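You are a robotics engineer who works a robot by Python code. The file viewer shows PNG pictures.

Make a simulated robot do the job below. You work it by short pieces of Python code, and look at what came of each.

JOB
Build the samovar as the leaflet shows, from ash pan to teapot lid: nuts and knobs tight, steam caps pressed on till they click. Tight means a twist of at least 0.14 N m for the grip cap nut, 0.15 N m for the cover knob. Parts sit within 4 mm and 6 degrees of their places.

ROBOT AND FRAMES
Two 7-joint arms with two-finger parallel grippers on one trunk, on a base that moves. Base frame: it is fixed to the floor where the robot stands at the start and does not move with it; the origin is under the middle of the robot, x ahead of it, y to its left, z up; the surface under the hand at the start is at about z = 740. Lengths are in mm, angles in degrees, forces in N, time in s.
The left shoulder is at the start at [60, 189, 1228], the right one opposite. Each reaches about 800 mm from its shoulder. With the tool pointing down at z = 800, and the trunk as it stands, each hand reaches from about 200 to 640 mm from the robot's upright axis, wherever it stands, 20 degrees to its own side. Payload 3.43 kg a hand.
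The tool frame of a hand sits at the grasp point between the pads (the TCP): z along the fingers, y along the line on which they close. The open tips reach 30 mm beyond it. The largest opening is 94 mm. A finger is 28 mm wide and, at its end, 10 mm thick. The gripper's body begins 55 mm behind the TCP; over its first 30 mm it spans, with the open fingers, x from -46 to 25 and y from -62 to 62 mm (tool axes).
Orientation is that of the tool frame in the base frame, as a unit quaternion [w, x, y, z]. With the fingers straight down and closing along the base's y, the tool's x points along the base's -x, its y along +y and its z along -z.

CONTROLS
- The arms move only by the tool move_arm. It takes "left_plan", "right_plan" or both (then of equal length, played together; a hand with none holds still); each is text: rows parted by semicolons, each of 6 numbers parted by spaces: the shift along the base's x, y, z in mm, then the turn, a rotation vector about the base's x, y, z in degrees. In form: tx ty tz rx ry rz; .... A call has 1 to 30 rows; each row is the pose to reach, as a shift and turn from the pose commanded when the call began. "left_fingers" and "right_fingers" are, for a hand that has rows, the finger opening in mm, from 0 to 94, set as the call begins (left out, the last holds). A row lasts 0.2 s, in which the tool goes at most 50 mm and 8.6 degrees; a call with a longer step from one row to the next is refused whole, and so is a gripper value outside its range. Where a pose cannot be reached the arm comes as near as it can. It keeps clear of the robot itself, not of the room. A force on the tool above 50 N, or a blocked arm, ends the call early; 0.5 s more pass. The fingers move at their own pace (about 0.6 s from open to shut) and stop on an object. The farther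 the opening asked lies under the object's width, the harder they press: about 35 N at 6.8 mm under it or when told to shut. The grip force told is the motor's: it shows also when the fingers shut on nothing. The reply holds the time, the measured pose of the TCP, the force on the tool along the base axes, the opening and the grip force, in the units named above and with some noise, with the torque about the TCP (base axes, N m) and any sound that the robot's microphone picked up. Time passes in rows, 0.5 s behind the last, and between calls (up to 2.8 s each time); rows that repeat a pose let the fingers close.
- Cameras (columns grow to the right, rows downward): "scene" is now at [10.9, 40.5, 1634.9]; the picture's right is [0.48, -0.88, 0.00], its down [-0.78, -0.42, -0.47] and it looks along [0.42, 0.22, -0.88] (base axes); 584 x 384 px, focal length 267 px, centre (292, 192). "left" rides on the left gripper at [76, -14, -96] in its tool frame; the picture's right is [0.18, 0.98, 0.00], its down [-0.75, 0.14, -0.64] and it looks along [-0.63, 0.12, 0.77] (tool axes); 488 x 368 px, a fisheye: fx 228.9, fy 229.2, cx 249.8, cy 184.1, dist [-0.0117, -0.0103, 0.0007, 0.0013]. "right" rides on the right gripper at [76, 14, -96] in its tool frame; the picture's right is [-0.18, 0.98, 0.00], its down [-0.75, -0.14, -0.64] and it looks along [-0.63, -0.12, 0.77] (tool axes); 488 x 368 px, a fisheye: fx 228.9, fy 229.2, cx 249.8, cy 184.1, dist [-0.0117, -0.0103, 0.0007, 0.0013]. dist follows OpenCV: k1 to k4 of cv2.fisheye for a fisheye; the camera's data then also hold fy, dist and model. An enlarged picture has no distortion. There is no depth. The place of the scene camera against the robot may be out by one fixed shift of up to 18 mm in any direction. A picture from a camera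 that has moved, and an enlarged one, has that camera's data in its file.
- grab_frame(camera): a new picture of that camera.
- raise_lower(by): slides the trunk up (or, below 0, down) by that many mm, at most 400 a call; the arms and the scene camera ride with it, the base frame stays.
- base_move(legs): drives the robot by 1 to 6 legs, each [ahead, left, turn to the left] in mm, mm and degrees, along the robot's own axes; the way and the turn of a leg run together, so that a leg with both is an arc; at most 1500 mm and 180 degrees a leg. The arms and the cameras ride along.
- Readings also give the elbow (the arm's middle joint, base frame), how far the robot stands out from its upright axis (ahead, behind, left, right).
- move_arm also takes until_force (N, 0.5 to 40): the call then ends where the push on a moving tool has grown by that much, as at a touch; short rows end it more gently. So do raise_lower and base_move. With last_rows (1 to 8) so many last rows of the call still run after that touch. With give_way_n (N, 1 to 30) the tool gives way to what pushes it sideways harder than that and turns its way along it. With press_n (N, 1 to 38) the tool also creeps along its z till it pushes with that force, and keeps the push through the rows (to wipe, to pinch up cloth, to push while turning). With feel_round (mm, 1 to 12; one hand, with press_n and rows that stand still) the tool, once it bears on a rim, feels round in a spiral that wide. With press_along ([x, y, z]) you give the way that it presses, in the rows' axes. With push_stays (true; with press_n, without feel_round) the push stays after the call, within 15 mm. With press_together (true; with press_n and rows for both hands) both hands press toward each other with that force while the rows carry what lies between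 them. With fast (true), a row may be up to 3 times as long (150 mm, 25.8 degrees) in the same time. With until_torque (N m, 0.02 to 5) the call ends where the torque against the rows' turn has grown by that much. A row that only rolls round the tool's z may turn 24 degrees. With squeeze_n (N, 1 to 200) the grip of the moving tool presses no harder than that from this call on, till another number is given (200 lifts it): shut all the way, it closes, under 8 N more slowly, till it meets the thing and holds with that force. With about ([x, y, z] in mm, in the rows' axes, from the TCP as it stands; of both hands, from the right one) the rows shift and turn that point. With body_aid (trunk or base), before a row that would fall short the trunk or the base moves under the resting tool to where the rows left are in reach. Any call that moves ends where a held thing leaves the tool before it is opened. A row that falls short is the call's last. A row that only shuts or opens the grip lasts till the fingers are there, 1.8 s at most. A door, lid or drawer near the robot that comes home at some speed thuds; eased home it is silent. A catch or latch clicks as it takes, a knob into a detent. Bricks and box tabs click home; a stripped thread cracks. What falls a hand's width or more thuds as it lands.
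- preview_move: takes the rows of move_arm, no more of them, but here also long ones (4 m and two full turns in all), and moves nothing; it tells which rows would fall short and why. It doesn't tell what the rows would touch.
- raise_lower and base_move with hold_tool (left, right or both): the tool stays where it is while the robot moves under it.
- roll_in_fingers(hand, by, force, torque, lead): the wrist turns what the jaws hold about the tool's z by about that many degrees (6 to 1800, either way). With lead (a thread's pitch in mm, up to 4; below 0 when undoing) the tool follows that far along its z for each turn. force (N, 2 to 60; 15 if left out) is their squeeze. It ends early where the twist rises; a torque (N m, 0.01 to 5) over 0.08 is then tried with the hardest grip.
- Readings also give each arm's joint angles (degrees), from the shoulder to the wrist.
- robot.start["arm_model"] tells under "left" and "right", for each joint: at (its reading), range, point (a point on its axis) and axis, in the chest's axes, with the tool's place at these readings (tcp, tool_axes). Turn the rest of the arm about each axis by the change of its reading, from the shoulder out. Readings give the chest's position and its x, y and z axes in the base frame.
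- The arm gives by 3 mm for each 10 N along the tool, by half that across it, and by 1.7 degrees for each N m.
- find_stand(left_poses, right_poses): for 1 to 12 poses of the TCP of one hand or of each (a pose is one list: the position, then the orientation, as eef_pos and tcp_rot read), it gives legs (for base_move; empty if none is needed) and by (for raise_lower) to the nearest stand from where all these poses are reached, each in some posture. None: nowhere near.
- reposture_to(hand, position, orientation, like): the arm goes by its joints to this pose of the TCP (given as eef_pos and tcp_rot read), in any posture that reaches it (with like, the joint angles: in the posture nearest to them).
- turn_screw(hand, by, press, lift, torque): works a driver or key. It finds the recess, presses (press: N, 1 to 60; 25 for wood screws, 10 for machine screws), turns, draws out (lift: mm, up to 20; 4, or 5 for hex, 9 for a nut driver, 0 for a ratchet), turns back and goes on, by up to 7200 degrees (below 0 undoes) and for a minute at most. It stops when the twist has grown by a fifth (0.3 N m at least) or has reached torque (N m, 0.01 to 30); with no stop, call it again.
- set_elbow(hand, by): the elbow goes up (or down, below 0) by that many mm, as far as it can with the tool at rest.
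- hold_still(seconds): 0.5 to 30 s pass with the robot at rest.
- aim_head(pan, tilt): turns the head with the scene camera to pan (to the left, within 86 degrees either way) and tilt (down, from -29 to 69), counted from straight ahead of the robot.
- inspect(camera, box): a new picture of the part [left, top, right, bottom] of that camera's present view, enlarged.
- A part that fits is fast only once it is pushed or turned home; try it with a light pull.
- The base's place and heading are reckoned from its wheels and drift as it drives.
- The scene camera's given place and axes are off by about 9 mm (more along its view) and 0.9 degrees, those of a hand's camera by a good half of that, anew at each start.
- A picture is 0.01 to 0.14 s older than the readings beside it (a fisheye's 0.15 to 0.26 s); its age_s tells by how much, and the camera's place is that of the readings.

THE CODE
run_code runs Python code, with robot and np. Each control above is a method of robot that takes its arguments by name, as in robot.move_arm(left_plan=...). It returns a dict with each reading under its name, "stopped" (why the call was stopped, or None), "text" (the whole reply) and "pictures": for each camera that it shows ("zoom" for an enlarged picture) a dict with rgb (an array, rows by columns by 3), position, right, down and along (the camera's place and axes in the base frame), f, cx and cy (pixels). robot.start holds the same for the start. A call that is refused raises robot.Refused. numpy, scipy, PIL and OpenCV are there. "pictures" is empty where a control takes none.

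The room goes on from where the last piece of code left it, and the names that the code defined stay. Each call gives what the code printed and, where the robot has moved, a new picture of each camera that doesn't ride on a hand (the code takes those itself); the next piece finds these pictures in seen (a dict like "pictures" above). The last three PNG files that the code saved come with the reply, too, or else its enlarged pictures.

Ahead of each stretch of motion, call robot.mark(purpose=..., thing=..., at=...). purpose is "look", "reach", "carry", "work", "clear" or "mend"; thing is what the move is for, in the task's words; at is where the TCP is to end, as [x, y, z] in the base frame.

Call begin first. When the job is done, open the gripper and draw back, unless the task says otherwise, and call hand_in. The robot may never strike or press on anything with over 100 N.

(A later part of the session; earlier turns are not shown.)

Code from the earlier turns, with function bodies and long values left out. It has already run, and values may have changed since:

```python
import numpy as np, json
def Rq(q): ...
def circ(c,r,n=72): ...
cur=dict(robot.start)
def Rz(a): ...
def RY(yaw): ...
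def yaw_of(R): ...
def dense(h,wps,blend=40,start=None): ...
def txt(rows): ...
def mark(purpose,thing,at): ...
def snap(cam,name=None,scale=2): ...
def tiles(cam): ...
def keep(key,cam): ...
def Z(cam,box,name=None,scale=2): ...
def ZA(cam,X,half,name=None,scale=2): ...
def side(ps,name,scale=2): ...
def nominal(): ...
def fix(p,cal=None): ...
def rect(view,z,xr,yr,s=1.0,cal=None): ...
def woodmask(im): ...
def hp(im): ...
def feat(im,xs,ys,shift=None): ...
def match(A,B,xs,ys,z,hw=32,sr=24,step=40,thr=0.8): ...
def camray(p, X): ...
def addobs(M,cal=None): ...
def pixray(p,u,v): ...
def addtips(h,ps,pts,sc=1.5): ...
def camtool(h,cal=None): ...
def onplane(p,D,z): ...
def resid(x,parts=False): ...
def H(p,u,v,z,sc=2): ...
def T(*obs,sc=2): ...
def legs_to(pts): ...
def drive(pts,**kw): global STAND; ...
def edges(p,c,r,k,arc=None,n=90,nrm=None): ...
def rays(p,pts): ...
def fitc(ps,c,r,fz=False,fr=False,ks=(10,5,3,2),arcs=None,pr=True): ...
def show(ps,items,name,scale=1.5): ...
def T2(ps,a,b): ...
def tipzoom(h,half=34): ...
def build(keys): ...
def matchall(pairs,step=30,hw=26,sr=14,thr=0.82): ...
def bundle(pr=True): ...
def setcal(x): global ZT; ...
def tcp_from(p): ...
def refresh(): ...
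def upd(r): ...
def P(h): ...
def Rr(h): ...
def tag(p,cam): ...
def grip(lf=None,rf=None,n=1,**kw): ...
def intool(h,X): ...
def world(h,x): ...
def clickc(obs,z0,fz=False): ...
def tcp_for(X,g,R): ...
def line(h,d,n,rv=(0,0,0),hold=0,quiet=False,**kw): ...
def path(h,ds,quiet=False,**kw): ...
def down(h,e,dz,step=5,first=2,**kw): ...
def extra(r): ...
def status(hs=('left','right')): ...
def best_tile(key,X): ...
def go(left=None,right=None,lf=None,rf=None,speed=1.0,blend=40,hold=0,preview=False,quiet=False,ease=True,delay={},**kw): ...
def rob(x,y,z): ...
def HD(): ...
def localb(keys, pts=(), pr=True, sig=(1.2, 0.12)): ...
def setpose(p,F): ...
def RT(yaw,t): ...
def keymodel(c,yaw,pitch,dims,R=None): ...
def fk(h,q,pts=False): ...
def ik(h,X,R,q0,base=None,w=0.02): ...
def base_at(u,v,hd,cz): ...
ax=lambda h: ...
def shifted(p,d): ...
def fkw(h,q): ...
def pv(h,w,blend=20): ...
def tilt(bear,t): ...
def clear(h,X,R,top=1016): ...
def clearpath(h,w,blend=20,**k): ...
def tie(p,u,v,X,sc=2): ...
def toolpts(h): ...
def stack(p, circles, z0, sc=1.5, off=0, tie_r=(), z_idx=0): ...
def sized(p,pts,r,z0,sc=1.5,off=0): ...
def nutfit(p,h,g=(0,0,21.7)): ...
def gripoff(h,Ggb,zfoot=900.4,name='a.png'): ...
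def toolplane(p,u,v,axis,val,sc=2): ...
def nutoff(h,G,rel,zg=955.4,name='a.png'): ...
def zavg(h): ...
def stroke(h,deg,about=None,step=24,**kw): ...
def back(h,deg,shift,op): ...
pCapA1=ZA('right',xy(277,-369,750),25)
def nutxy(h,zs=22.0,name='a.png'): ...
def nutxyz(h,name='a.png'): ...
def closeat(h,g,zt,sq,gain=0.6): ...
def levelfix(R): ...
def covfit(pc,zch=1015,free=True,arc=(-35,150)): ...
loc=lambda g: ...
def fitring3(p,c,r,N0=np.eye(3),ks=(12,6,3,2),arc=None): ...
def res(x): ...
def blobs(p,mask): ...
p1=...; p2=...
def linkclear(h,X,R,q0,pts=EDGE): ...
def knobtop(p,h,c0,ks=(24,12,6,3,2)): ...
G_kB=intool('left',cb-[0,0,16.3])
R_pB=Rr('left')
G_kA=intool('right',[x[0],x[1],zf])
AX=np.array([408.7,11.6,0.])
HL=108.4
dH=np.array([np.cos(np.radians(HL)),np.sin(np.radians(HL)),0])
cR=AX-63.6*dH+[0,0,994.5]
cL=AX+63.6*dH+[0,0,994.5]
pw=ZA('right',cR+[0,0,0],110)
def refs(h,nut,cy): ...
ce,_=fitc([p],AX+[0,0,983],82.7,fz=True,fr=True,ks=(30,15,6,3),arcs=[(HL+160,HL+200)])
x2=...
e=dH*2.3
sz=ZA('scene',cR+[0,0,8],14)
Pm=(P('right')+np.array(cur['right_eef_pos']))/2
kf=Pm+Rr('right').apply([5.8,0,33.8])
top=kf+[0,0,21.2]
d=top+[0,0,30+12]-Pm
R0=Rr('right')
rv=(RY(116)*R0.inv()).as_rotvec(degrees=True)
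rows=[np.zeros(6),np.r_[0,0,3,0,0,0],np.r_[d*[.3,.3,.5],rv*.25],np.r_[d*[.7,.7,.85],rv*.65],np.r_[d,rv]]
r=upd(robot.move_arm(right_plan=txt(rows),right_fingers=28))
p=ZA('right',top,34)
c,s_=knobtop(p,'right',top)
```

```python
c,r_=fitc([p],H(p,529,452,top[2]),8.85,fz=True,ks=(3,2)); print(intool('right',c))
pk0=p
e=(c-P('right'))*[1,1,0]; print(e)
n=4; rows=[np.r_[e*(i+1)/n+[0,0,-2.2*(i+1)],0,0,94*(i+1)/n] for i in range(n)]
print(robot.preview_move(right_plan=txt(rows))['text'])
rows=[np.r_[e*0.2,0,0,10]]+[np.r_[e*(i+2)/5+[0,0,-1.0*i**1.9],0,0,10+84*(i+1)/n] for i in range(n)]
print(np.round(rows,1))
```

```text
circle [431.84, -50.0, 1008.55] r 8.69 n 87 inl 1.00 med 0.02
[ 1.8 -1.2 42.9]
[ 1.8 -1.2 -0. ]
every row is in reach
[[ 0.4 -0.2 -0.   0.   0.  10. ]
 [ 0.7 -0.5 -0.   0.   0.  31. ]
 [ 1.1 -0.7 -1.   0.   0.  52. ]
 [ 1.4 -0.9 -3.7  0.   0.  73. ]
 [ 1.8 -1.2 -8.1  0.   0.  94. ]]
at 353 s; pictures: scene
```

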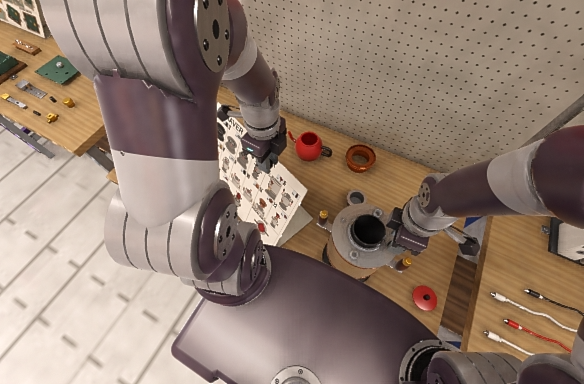

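```python
e=np.array([1.5,-0.5,0])
rows=[np.r_[e*0.2,0,0,10]]+[np.r_[e*(i+2)/5+[0,0,-1.2*i**1.9],0,0,10+84*(i+1)/4] for i in range(4)]
r=upd(robot.move_arm(right_plan=txt(rows),right_fingers=8)); extra(r); status(('right',))
down('right',[0,0],9,step=3,until_force=6)
p1=ZA('right',top-[0,0,6],30)
z0=zavg('right')
r=stroke('right',307.5,press_n=10,until_torque=0.1)
p2=ZA('right',top-[0,0,6],30); side([p1,p2],'a.png',2)
```

```text
Traceback (most recent call last):
  File "code177", line 3, in <module>
    r=upd(robot.move_arm(right_plan=txt(rows),right_fingers=8)); extra(r); status(('right',))
          ~~~~~~~~~~~~~~^^^^^^^^^^^^^^^^^^^^^^^^^^^^^^^^^^^^^^
Refused: row 4 steps farther than a row can; nothing moved
at 353 s; pictures: scene
```

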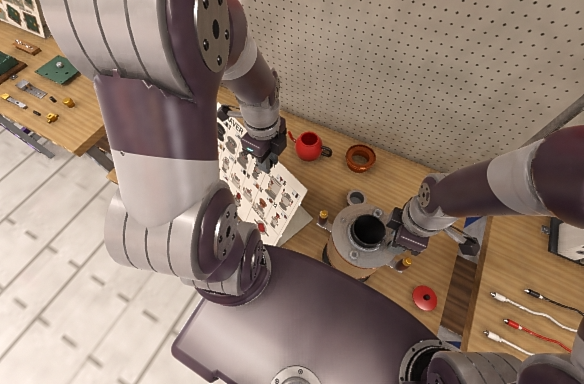

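```python
rows=[np.r_[e*(i+1)/4+[0,0,-1.0*(i+1)],0,0,94*(i+1)/4] for i in range(4)]+[np.r_[e+[0,0,-10],0,0,94]]
r=upd(robot.move_arm(right_plan=txt(rows),right_fingers=8)); extra(r); status(('right',))
down('right',[0,0],9,step=3,until_force=6)
p1=ZA('right',top-[0,0,6],30)
z0=zavg('right')
r=stroke('right',307.5,press_n=10,until_torque=0.1)
p2=ZA('right',top-[0,0,6],30); side([p1,p2],'a.png',2)
```

```text
right [ 431.8  -50.9 1040.5] eef [ 431.8  -50.  1040.6] uv [ 381.3 -208.9 1040.5] yaw -149.9 z [-0.001, -0.004, -1.0] F [0.1, 1.3, 0.0] T [-0.01, 0.02, 0.0] open 9.0 g 0.0 j [-27, 6, 28, 127, 0, 20, -160] elz 1488.6
t 354.7 base [138.3, -95.8, 22.3] chest z 1218.7
>> stopped in row 2 (right hand): the force on the tool changed by as much as was asked; the commanded pose now lies on the row's line, as far along as the tool got
right [ 431.4  -50.4 1039.2] eef [ 431.9  -51.1 1039.1] uv [ 381.1 -208.3 1039.2] yaw -150.1 z [0.0, -0.002, -1.0] F [-0.4, 0.0, 0.3] T [0.0, -0.03, 0.02] open 9.0 g 0.1 j [-27, 6, 28, 127, 0, 20, -160] elz 1487.3
t 355.7 base [138.3, -95.8, 22.3] chest z 1218.6
right [ 431.3  -49.7 1038.9] eef [ 432.1  -50.2 1037.8] uv [ 381.2 -207.6 1038.9] yaw -97.7 z [-0.004, 0.002, -1.0] F [-1.0, 0.8, 7.5] T [0.03, 0.06, 0.0] open 9.0 g 0.2 j [-27, 5, 30, 126, 1, 20, 146] elz 1484.6
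t 358.8 base [138.3, -95.8, 22.3] chest z 1218.7
dz -0.79
at 359 s; pictures: scene, a.png
```

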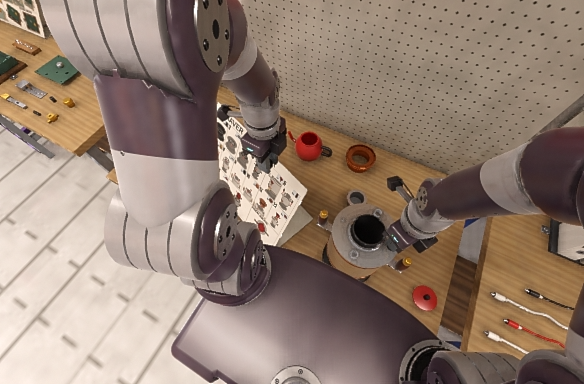

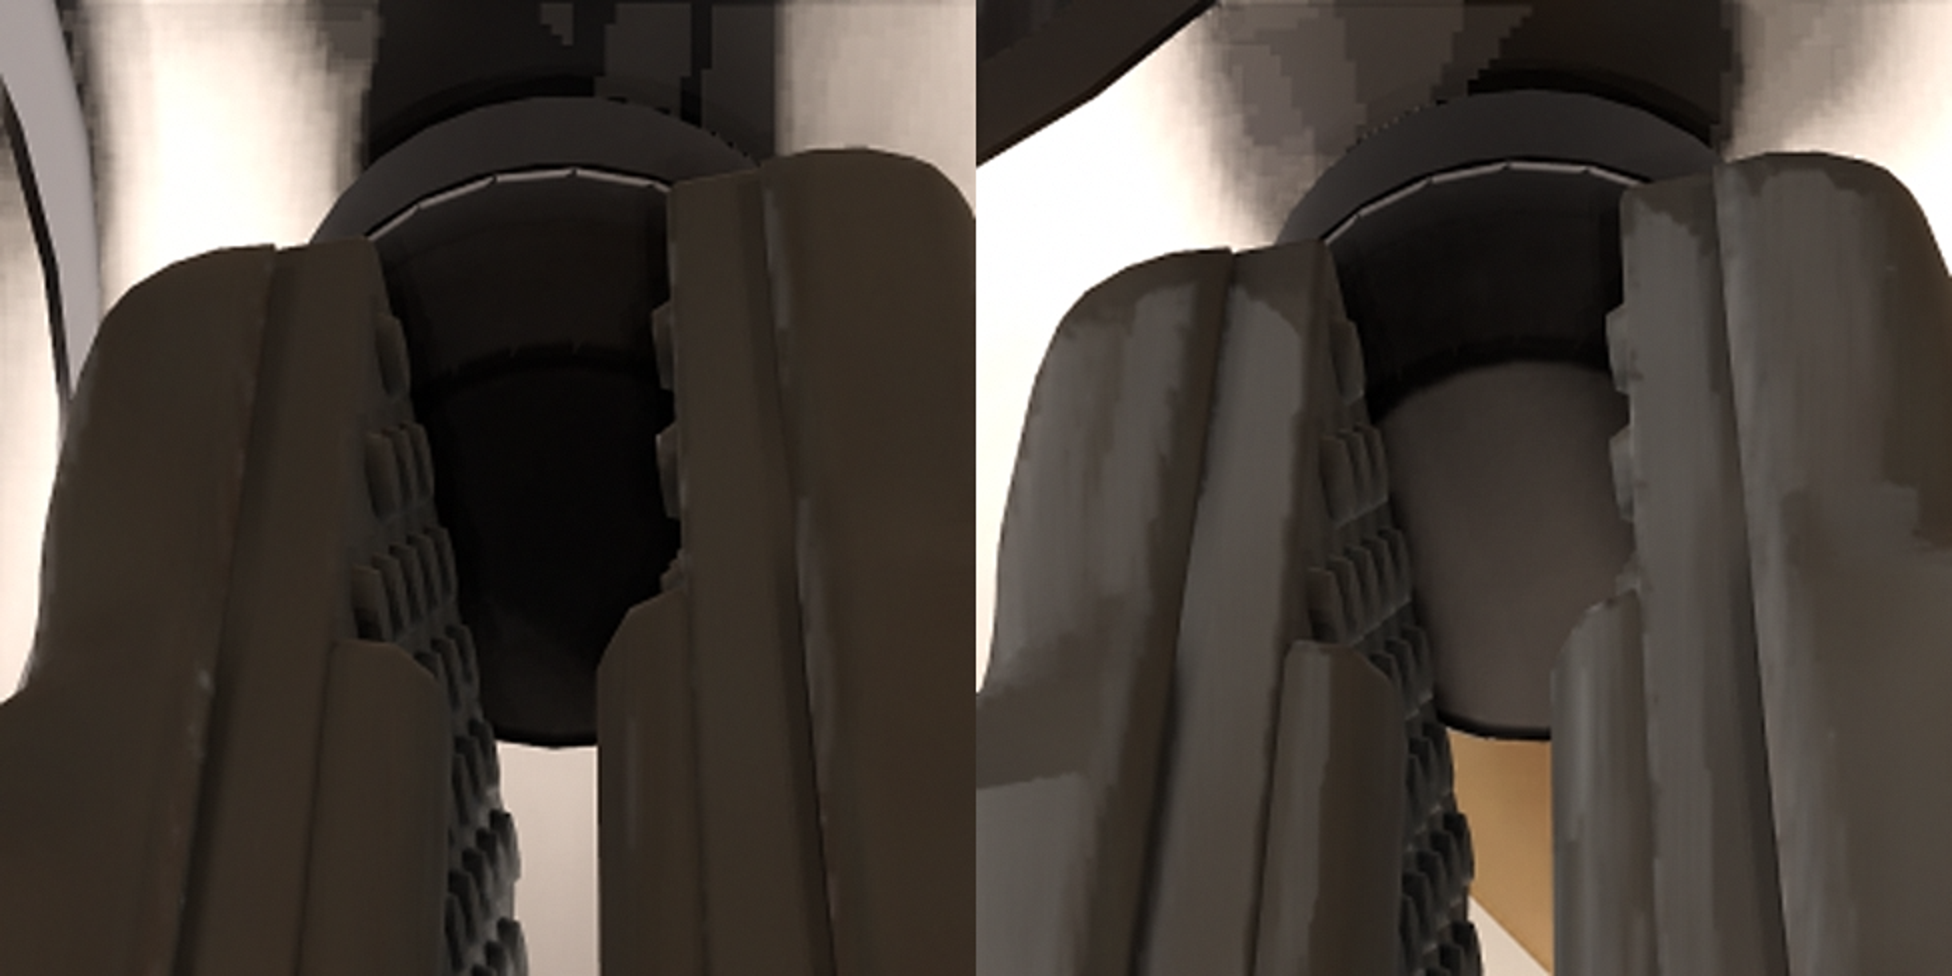

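```python
def spinback(h,deg,lift=5,low=2.6,shift=(0,0),**kw):
    n=int(np.ceil(deg/24)); sh=np.r_[shift,0]
    rows=[np.r_[0,0,lift,0,0,0]]+[np.r_[sh*(i+1)/n+[0,0,lift-low*max(0,i+3-n)/2],0,0,deg*(i+1)/n] for i in range(n)]
    r=upd(robot.move_arm(**{h+'_plan':txt(rows)},**kw)); extra(r); status((h,)); return r
totA=307
for k in range(3):
    spinback('right',312)
    r=stroke('right',312,press_n=10,until_torque=0.1); print('z',round(zavg('right'),2))
    if r['stopped']: break
    totA+=312
p2=ZA('right',top-[0,0,8],30); sz=ZA('scene',cR+[0,0,8],14); side([p2],'a.png',2); side([sz],'b.png',2)
```

```text
right [ 431.6  -50.2 1036.9] eef [ 432.5  -50.  1038. ] uv [ 381.3 -208.2 1036.9] yaw -145.4 z [0.0, -0.002, -1.0] F [1.8, -1.6, 4.4] T [-0.01, -0.04, -0.04] open 8.7 g 0.1 j [-27, 4, 31, 125, 0, 20, -164] elz 1487.1
t 362.0 base [138.3, -95.8, 22.3] chest z 1217.9
right [ 430.1  -49.8 1036.7] eef [ 430.5  -49.6 1036.7] uv [ 380.1 -207.3 1036.7] yaw -96.9 z [-0.002, 0.0, -1.0] F [-1.7, 0.1, 10.9] T [-0.01, 0.06, 0.02] open 9.1 g 0.0 j [-27, 4, 32, 124, 0, 20, 146] elz 1485.6
t 365.1 base [138.3, -95.8, 22.3] chest z 1218.3
dz -0.75
z 1036.72
right [ 431.4  -49.4 1037.2] eef [ 431.7  -50.2 1037.8] uv [ 381.5 -207.4 1037.2] yaw -145.2 z [0.003, 0.002, -1.0] F [0.8, 1.1, 4.3] T [0.04, -0.03, 0.01] open 9.0 g 0.0 j [-27, 4, 32, 124, 0, 20, -165] elz 1484.6
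t 368.3 base [138.3, -95.8, 22.3] chest z 1218.4
right [ 431.8  -50.6 1035.8] eef [ 430.7  -50.1 1036.4] uv [ 381.4 -208.7 1035.8] yaw -97.3 z [-0.004, -0.0, -1.0] F [-1.4, 0.3, 9.4] T [0.0, 0.09, 0.02] open 9.1 g 0.1 j [-27, 3, 33, 124, 1, 20, 146] elz 1485.8
t 371.4 base [138.3, -95.8, 22.3] chest z 1218.1
dz -1.37
z 1036.12
right [ 430.7  -49.9 1036.3] eef [ 431.3  -50.7 1036.7] uv [ 380.6 -207.6 1036.3] yaw -145.4 z [-0.001, -0.004, -1.0] F [2.1, -0.8, 1.2] T [-0.02, -0.06, -0.02] open 8.9 g 0.2 j [-27, 3, 33, 124, -1, 20, -164] elz 1484.7
t 374.6 base [138.3, -95.8, 22.3] chest z 1217.0
right [ 429.5  -50.8 1035.5] eef [ 431.9  -50.2 1036.4] uv [ 379.2 -208.  1035.5] yaw -97.2 z [0.0, 0.003, -1.0] F [0.9, -0.6, 11.1] T [-0.02, 0.03, -0.01] open 8.9 g 0.1 j [-27, 3, 34, 124, 0, 20, 147] elz 1485.5
t 377.6 base [138.3, -95.8, 22.3] chest z 1217.4
dz -0.57
z 1035.93
at 378 s; pictures: scene, a.png, b.png
```

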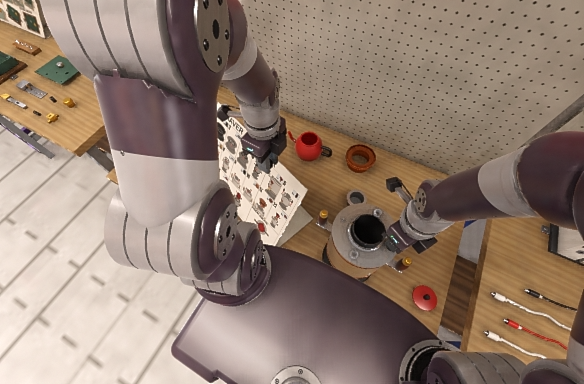

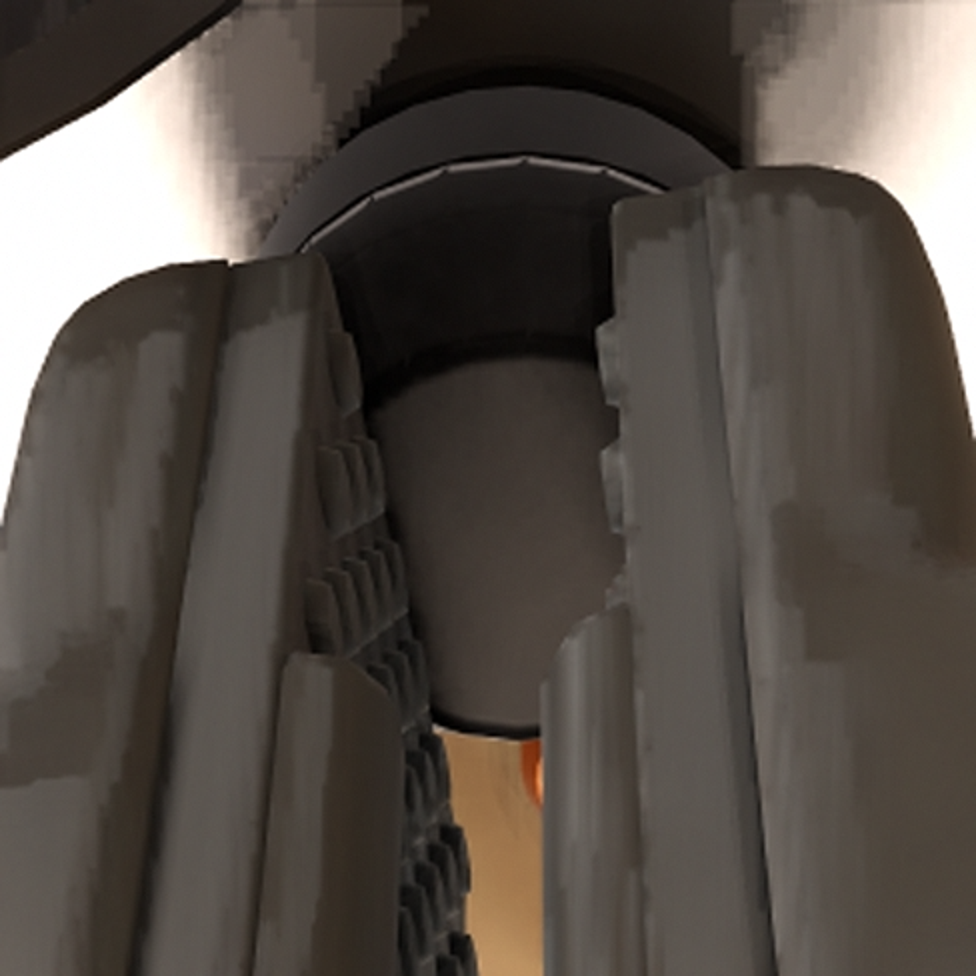

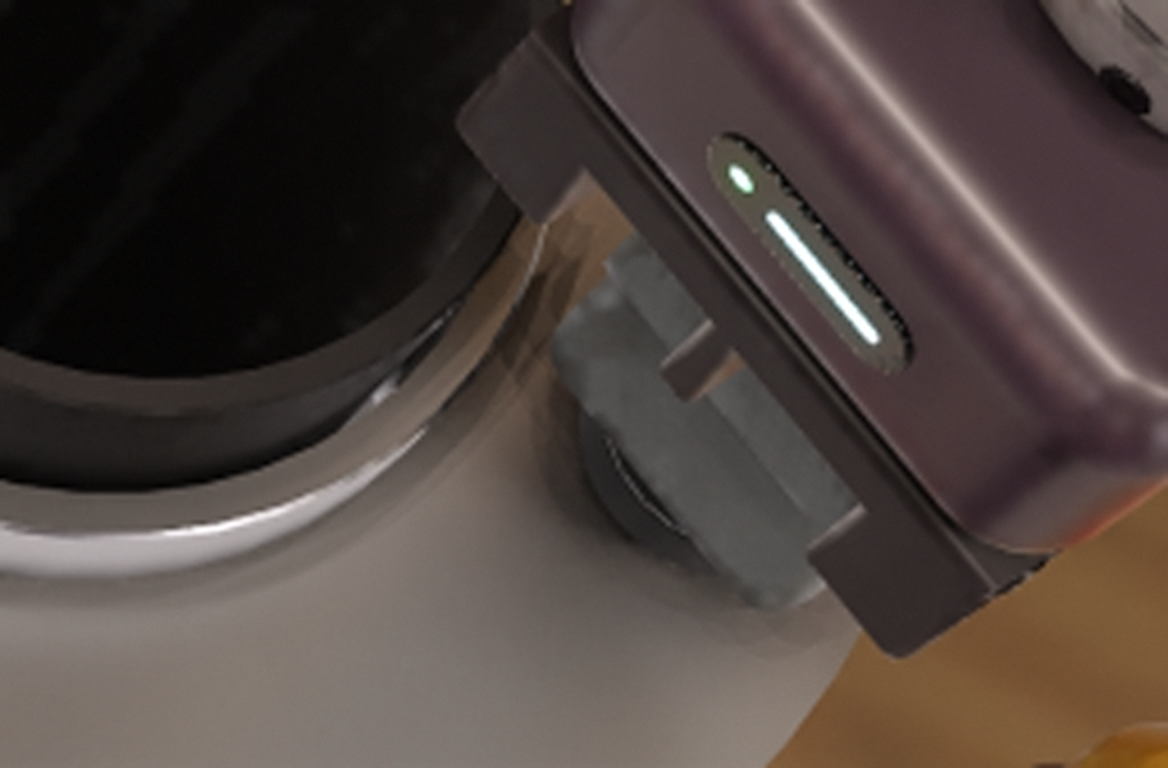

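```python
spinback('right',312,lift=7.5,low=2.5)
r=stroke('right',312,press_n=11,until_torque=0.05); print('z',round(zavg('right'),2))
p2=ZA('right',top-[0,0,8],30); side([p2],'a.png',2)
```

```text
right [ 432.   -51.  1036.5] eef [ 432.5  -51.8 1037.7] uv [ 381.4 -209.1 1036.5] yaw -145.3 z [0.002, 0.001, -1.0] F [-0.1, 0.5, 0.6] T [-0.04, -0.01, -0.02] open 9.2 g 0.0 j [-27, 3, 33, 124, 0, 20, -165] elz 1485.3
t 381.0 base [138.3, -95.8, 22.3] chest z 1217.0
>> stopped in row 13 (right hand): the torque grew by the amount asked; the commanded pose is now the measured one
right [ 432.3  -51.8 1034.7] eef [ 432.6  -49.5 1034.8] uv [ 381.4 -210.  1034.7] yaw -54.7 z [-0.002, -0.001, -1.0] F [-0.2, -0.8, 0.7] T [-0.01, 0.01, -0.03] open 9.2 g 0.4 j [-27, 3, 34, 123, 0, 20, 104] elz 1483.5
t 384.4 base [138.3, -95.8, 22.3] chest z 1216.8
dz -2.35
z 1034.76
at 384 s; pictures: scene, a.png
```

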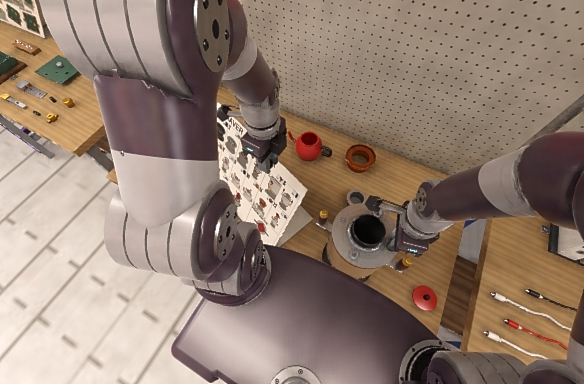

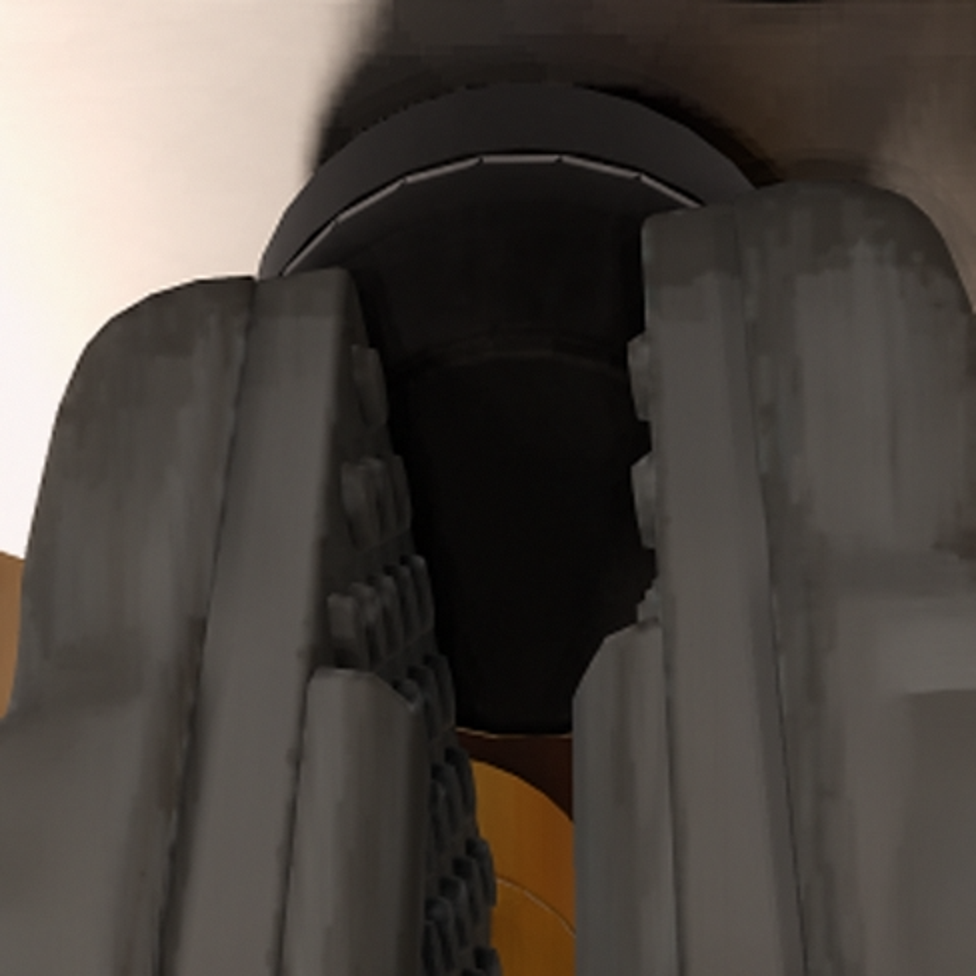

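```python
def regrip_knob(h,yaw,dz,op=27.5,shift=(0,0),up=1.5):
    d=(yaw-yaw_of(Rr(h))+180)%360-180; n=max(2,int(np.ceil(abs(d)/24))); sh=np.r_[shift,0]
    rows=[np.r_[0,0,up,0,0,0]]+[np.r_[sh*(i+1)/n+[0,0,up],0,0,d*(i+1)/n] for i in range(n)]
    if dz: rows+=[np.r_[sh+[0,0,up+(dz-up)*f],0,0,d] for f in (0.1,0.6,1)]
    r=upd(robot.move_arm(**{h+'_plan':txt(rows),h+'_fingers':op},**({'until_force':6} if dz else {}))); extra(r); status((h,)); return r
regrip_knob('right',HL-180+26,-7.0)
p=ZA('right',top-[0,0,8],34)
c,r_=fitc([p],world('right',[0.5,0,23]),8.8,fz=True,ks=(14,7,3,2)); print(intool('right',c))
show([p],[circ(c,8.8,40),circ(c-[0,0,8.8],11.3,40)],'a.png',2)
sz=ZA('scene',cR+[0,0,8],14,'b.png')
```

```text
right [ 431.7  -50.6 1028.2] eef [ 432.4  -50.  1027.5] uv [ 381.3 -208.6 1028.2] yaw -45.5 z [0.001, 0.001, -1.0] F [-0.1, -0.4, 0.1] T [0.0, 0.05, 0.06] open 27.7 g 0.1 j [-27, 4, 35, 123, 0, 18, 95] elz 1477.7
t 386.0 base [138.3, -95.8, 22.3] chest z 1217.0
circle [430.32, -50.31, 1005.18] r 8.12 n 76 inl 1.00 med 0.06
[ 1.2 -0.8 23. ]
at 386 s; pictures: scene, a.png, b.png
```

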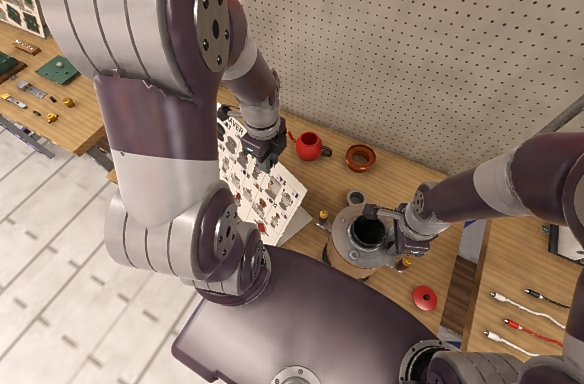

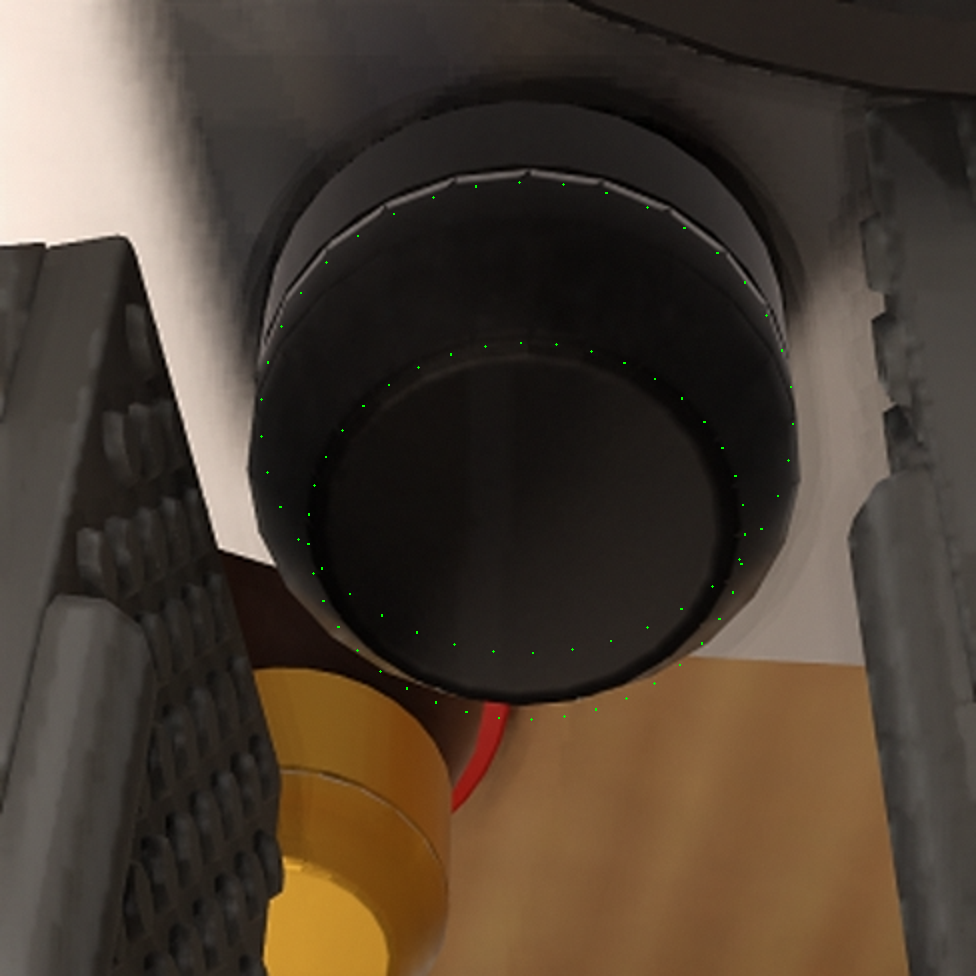

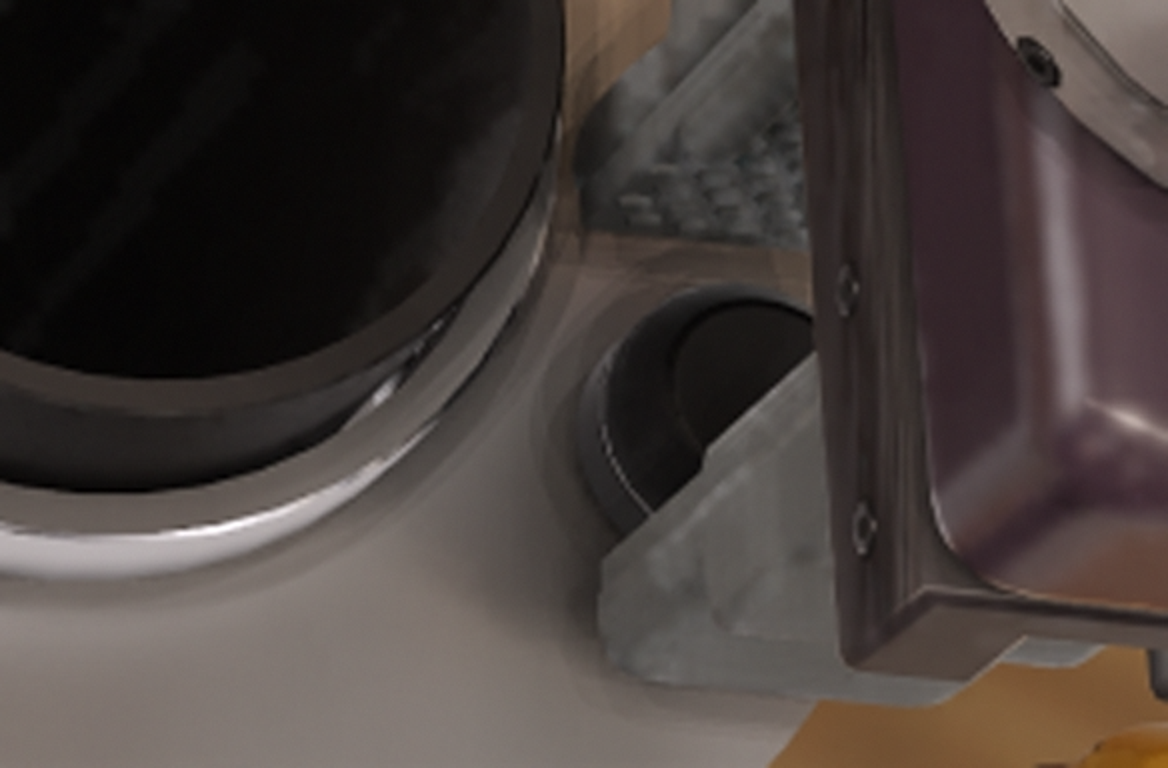

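```python
path('right',[[-0.8,0,-0.2]]*5,right_fingers=0,squeeze_n=32)
r=stroke('right',52,step=7.5,until_torque=0.21)
p=ZA('right',top-[0,0,8],34,'a.png')
```

```text
right [ 431.4  -50.9 1027.7] eef [ 432.1  -50.4 1027. ] uv [ 380.9 -208.8 1027.7] yaw -45.5 z [0.0, -0.0, -1.0] F [-0.1, -0.9, 0.2] T [-0.04, -0.03, -0.01] open 20.9 g 35.2 j [-27, 4, 35, 123, 0, 18, 95] elz 1476.4
t 387.4 base [138.3, -95.8, 22.3] chest z 1217.0
>> stopped in row 3 (right hand): the torque grew by the amount asked; the commanded pose is now the measured one
right [ 431.4  -51.4 1026.8] eef [ 430.7  -49.6 1027.1] uv [ 380.7 -209.3 1026.8] yaw -63.4 z [-0.001, -0.002, -1.0] F [0.1, 0.0, -0.5] T [0.06, -0.05, -0.2] open 20.9 g 34.8 j [-27, 4, 35, 123, 0, 18, 113] elz 1476.4
t 388.8 base [138.3, -95.8, 22.3] chest z 1217.0
dz -0.4
at 389 s; pictures: scene, a.png
```

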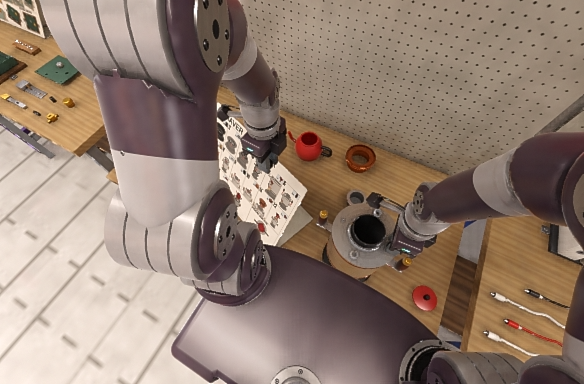

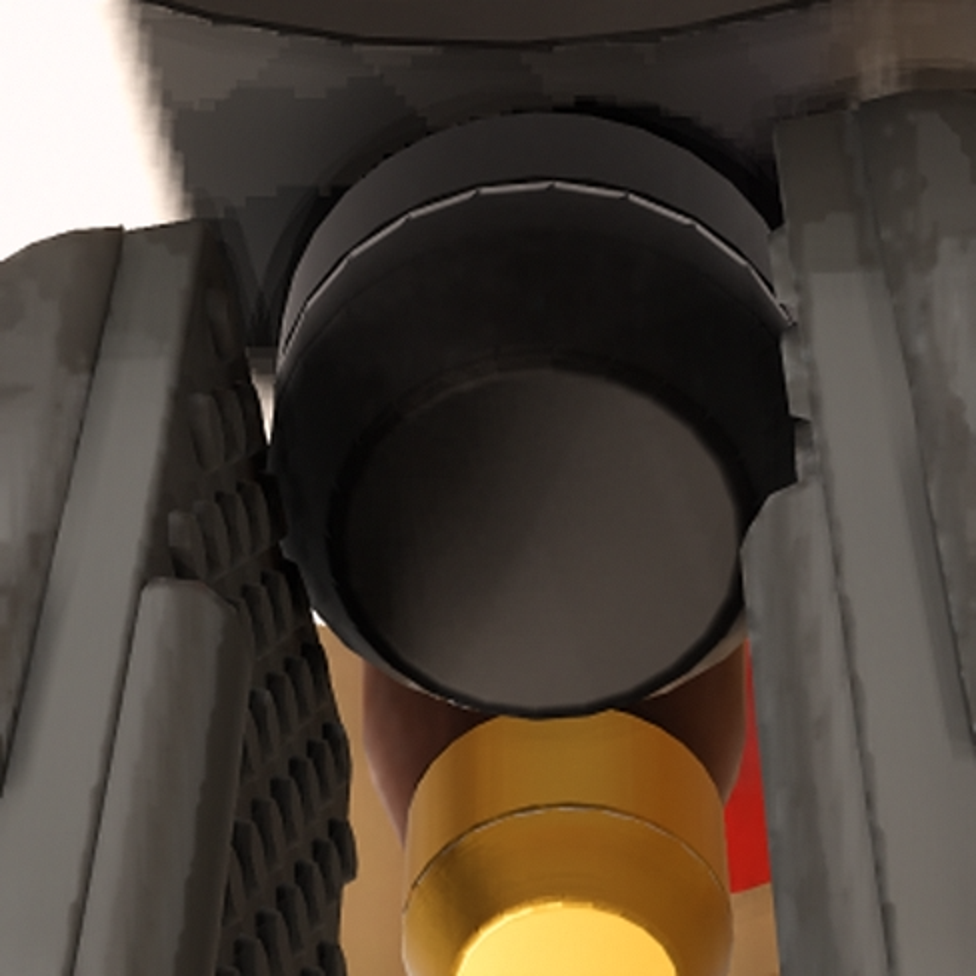

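```python
g_=robot.grab_frame(camera='right'); print(g_['text'][:900]); print([k for k in g_])
```

```text
taken
['stopped', 'text', 'taken', 'pictures']
at 389 s; pictures: none, as the robot has not moved
```

```python
zb=ZA('left',world('left',G_kB)+[0,0,8],34)
zf=world('left',[0,0,32.7])[2]
c,r_=fitc([zb],H(zb,505,598,zf+21.2),8.8,fz=True,ks=(3,2),arcs=[(-190,40)])
x=stack(zb,[[(272,305),(320,238),(400,193),(495,176),(590,190),(680,238),(735,305)],[(268,375),(300,335),(343,295),(405,266),(480,251),(553,255),(622,275),(683,311),(730,365)],[(715,600),(690,520),(620,455),(500,422),(390,445),(325,500),(305,650),(350,720),(420,760),(505,772),(600,750),(680,690)]],zf+5.8,sc=2,tie_r=[(0,1)])
print(x[2::2]-zf, intool('left',[x[0],x[1],zf]), intool('left',c))
G_kB=intool('left',[x[0],x[1],zf])
show([zb],[circ(world('left',G_kB)+[0,0,21.2],8.8,40),circ(world('left',G_kB)+[0,0,12.4],11.3,40)],'a.png',2)
print(pCapA1['position'], H(pCapA1,(1600-1269)/1.3,342/1.3,755,1))
```

```text
circle [315.7, 272.68, 1089.79] r 8.67 n 87 inl 1.00 med 0.02
stack [315.74, 272.68, 1074.39, 11.17, 1080.95, 11.17, 1089.88, 8.57] err 0.18
[ 5.8 12.4 21.3] [ 0.6  0.  32.7] [ 0.7 -0.1 11.5]
[644.6   0.9 896.7] [ 404.  -223.6  755. ]
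at 389 s; pictures: a.png
```

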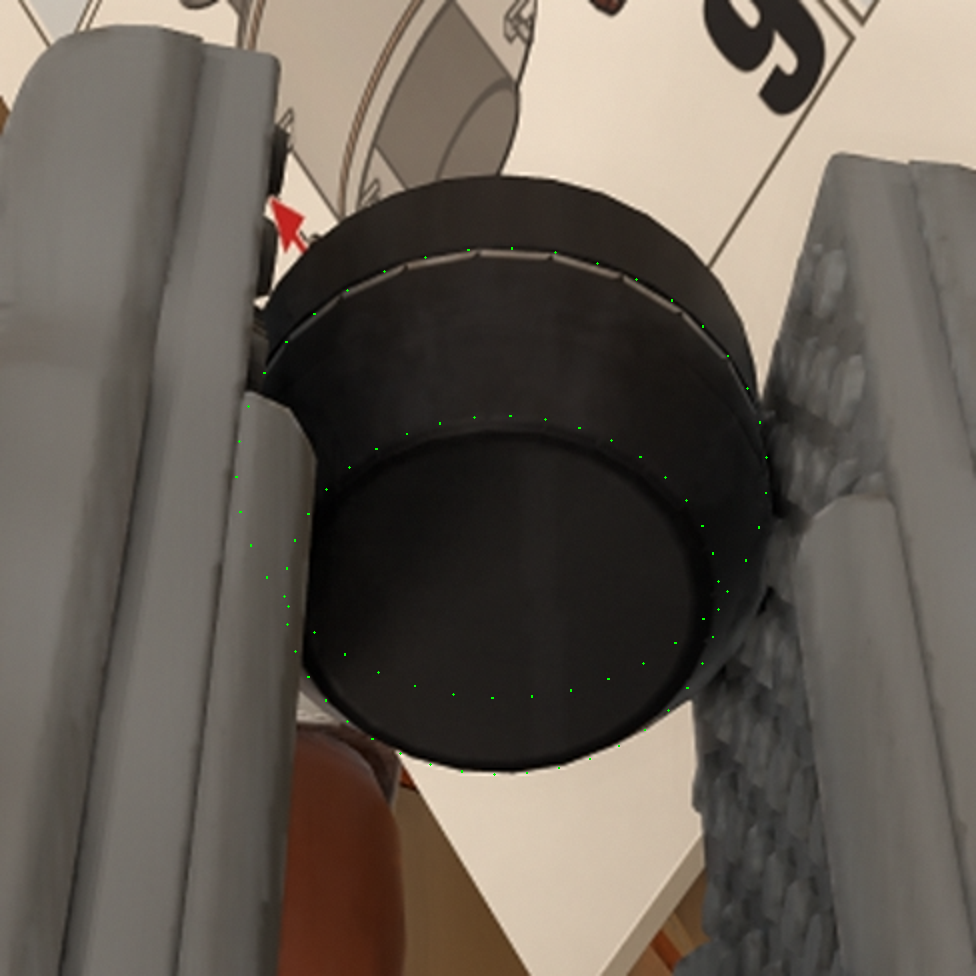

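```python
G_kB=np.array([1.0,0,32.7])
capA=np.array([400,-229,741.])
RB1=Rz(HL-180-yaw_of(R_pB))*R_pB; XL=tcp_for(cL+[0,0,19],G_kB,RB1)
wr=[(P('right')+[0,0,38],-60),(np.array([440,-150,1055]),-25),(np.array([410,-225,950]),5),(capA+[0,0,78],18.4)]
wl=[(XL+[-12,35,45],RB1),(XL,RB1)]
X,Q,*_=dense('right',wr,25); print([[int(x) for x in clear('right',X[i],Q[i])] for i in range(0,600,50)])
go(left=wl,right=wr,blend=25,delay={'left':6},preview=True)
print(ik('right',capA+[0,0,34],RY(18.4),cur['right_joint angles']))
```

```text
[[0, 165, 23], [15, 192, 49], [16, 209, 47], [14, 229, 45], [23, 253, 42], [40, 280, 39], [56, 297, 26], [64, 308, 37], [69, 324, 56], [86, 344, 49], [88, 348, 51], [88, 348, 55]]
13 right hand would fall short: row 8, 9, 10, 11, 12, 13 (row 8: the arm would meet the robot's body; short by 30.0 mm and 7.0 degrees; the last pose is in reach with the trunk moved by 50.0 mm; with body_aid the robot looks for a place from which the rows are in reach)
(array([ 13.6,  46.4,  67.8,  96.7,   0.2, -30.9,  -9.9]), np.float64(0.03289858967728414))
at 389 s; pictures: scene
```

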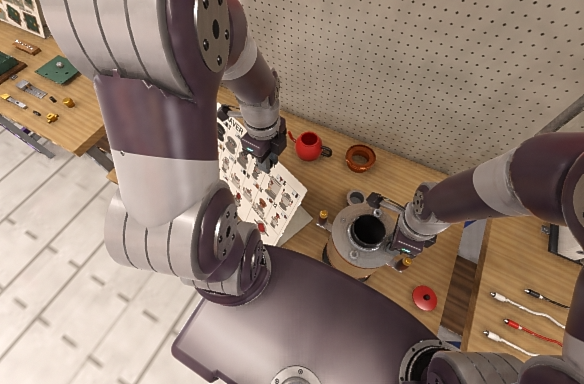

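```python
for yw in (-72,-50,-100,60,108):
    y0=yaw_of(Rr('right'))
    wr=[(P('right')+[0,0,38],y0),(np.array([465,-165,1055]),y0+(yw-y0)*.3),(np.array([455,-235,930]),y0+(yw-y0)*.7),(capA+[15,0,110],yw),(capA+[0,0,78],yw),(capA+[0,0,34],yw)]
    X,Q,*_=dense('right',wr,25); print(yw,np.min([[int(x) for x in clear('right',X[i],Q[i])] for i in range(150,600,25)],0))
    go(right=wr,blend=25,preview=True)
```

```text
-72 [ 41 249  11]
11 every row is in reach
-50 [ 48 248  41]
11 every row is in reach
-100 [ 46 251  10]
11 every row is in reach
60 [ 48 272  31]
19 right hand would fall short: row 10, 11, 12, 13, 14, 15, 16, 17, 18, 19 (row 10: the arm would meet the robot's body; short by 16.0 mm and 5.0 degrees; another posture of the arm reaches the last pose; with body_aid the robot looks for a place from which the rows are in reach)
108 [ 45 287  33]
25 right hand would fall short: row 12, 13, 14, 15, 16, 17, 18, 19, 20, 21, 22, 23, 24, 25 (row 12: the arm would meet the robot's body; short by 16.0 mm and 8.0 degrees; another posture of the arm reaches the last pose; with body_aid the robot looks for a place from which the rows are in reach)
at 389 s; pictures: scene
```

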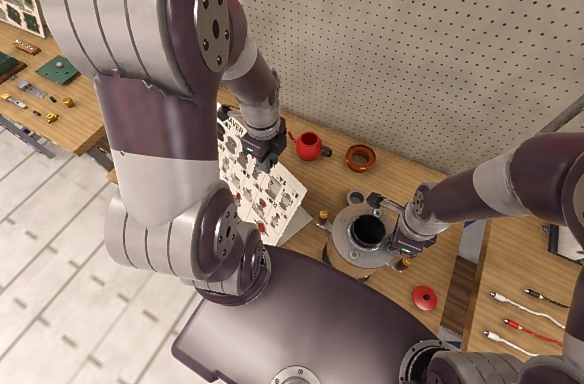

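```python
y0=yaw_of(Rr('right'))
mark('clear','cover knob',P('right')+[0,0,38])
grip(rf=28)
wr=[(P('right')+[0,0,38],y0),(np.array([465,-165,1055]),-55),(np.array([455,-235,930]),-50),(capA+[15,0,115],-50),(capA+[0,0,78],-50)]
mark('carry','cover knob',XL-[0,0,26])
t=go(left=wl,right=wr,blend=25,delay={'left':4},preview=True)
if 'every row' in t:
    go(left=wl,right=wr,blend=25,delay={'left':4})
    p=ZA('left',cL+[0,0,14],44,'a.png'); pa=ZA('right',capA+[0,0,8],32,'b.png')
    nS9=ZA('scene',[408,10,990],45,'c.png')
```

```text
right [ 430.4  -50.8 1028.5] eef [ 430.6  -49.6 1027.6] uv [ 380.1 -208.3 1028.5] yaw -62.8 z [-0.002, -0.004, -1.0] F [0.1, 1.0, -0.6] T [0.02, 0.02, -0.01] open 28.2 g 0.0 j [-27, 4, 35, 123, 0, 19, 113] elz 1477.9
t 389.4 base [138.3, -95.8, 22.3] chest z 1217.0
11 right hand would fall short: row 11 (row 11: the arm would meet the robot's body; short by 12.0 mm and 0.0 degrees; the last pose is in reach with the trunk moved by 50.0 mm; with body_aid the robot looks for a place from which the rows are in reach)
at 389 s; pictures: scene
```

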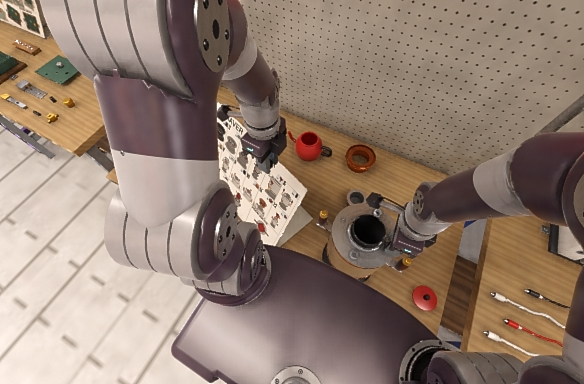

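```python
wr=[(P('right')+[0,0,38],y0),(np.array([465,-165,1055]),-55),(np.array([455,-240,930]),-54),(capA+[25,-3,110],-56),(capA+[6,0,68],-57)]
X,Q,*_=dense('right',wr+[capA+[0,0,34]],25); print(np.min([[int(x) for x in clear('right',X[i],Q[i])] for i in range(150,600,15)],0))
t=go(left=wl,right=wr,blend=25,delay={'left':4},preview=True); t2=go(right=wr+[capA+[0,0,34]],blend=5,preview=True)
if 'every row' in t and 'every row' in t2:
    go(left=wl,right=wr,blend=25,delay={'left':4})
    p=ZA('left',cL+[0,0,14],44,'a.png'); pa=ZA('right',capA+[0,0,8],32,'b.png')
    nS9=ZA('scene',[408,10,990],45,'c.png')
```

```text
[ 46 247  37]
11 every row is in reach
11 every row is in reach
left [ 388.2   71.6 1045.3] eef [ 389.4   71.  1045.9] uv [ 386.8  -79.  1045.3] yaw -71.7 z [-0.005, 0.001, -1.0] F [-0.5, -0.4, -0.3] T [0.0, -0.03, 0.01] open 22.3 g 20.6 j [-29, 7, 26, 124, 0, 23, -65] elz 1485.5
right [ 407.1 -231.2  807.1] eef [ 407.7 -230.2  807.9] uv [ 290.9 -366.9  807.1] yaw -57.2 z [-0.003, 0.0, -1.0] F [0.3, 0.2, -0.4] T [0.02, 0.02, -0.02] open 28.2 g 0.1 j [16, 32, 74, 99, 0, -25, 63] elz 1270.0
t 392.1 base [138.2, -95.8, 22.3] chest z 1216.8
at 392 s; pictures: scene, a.png, b.png, c.png
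```

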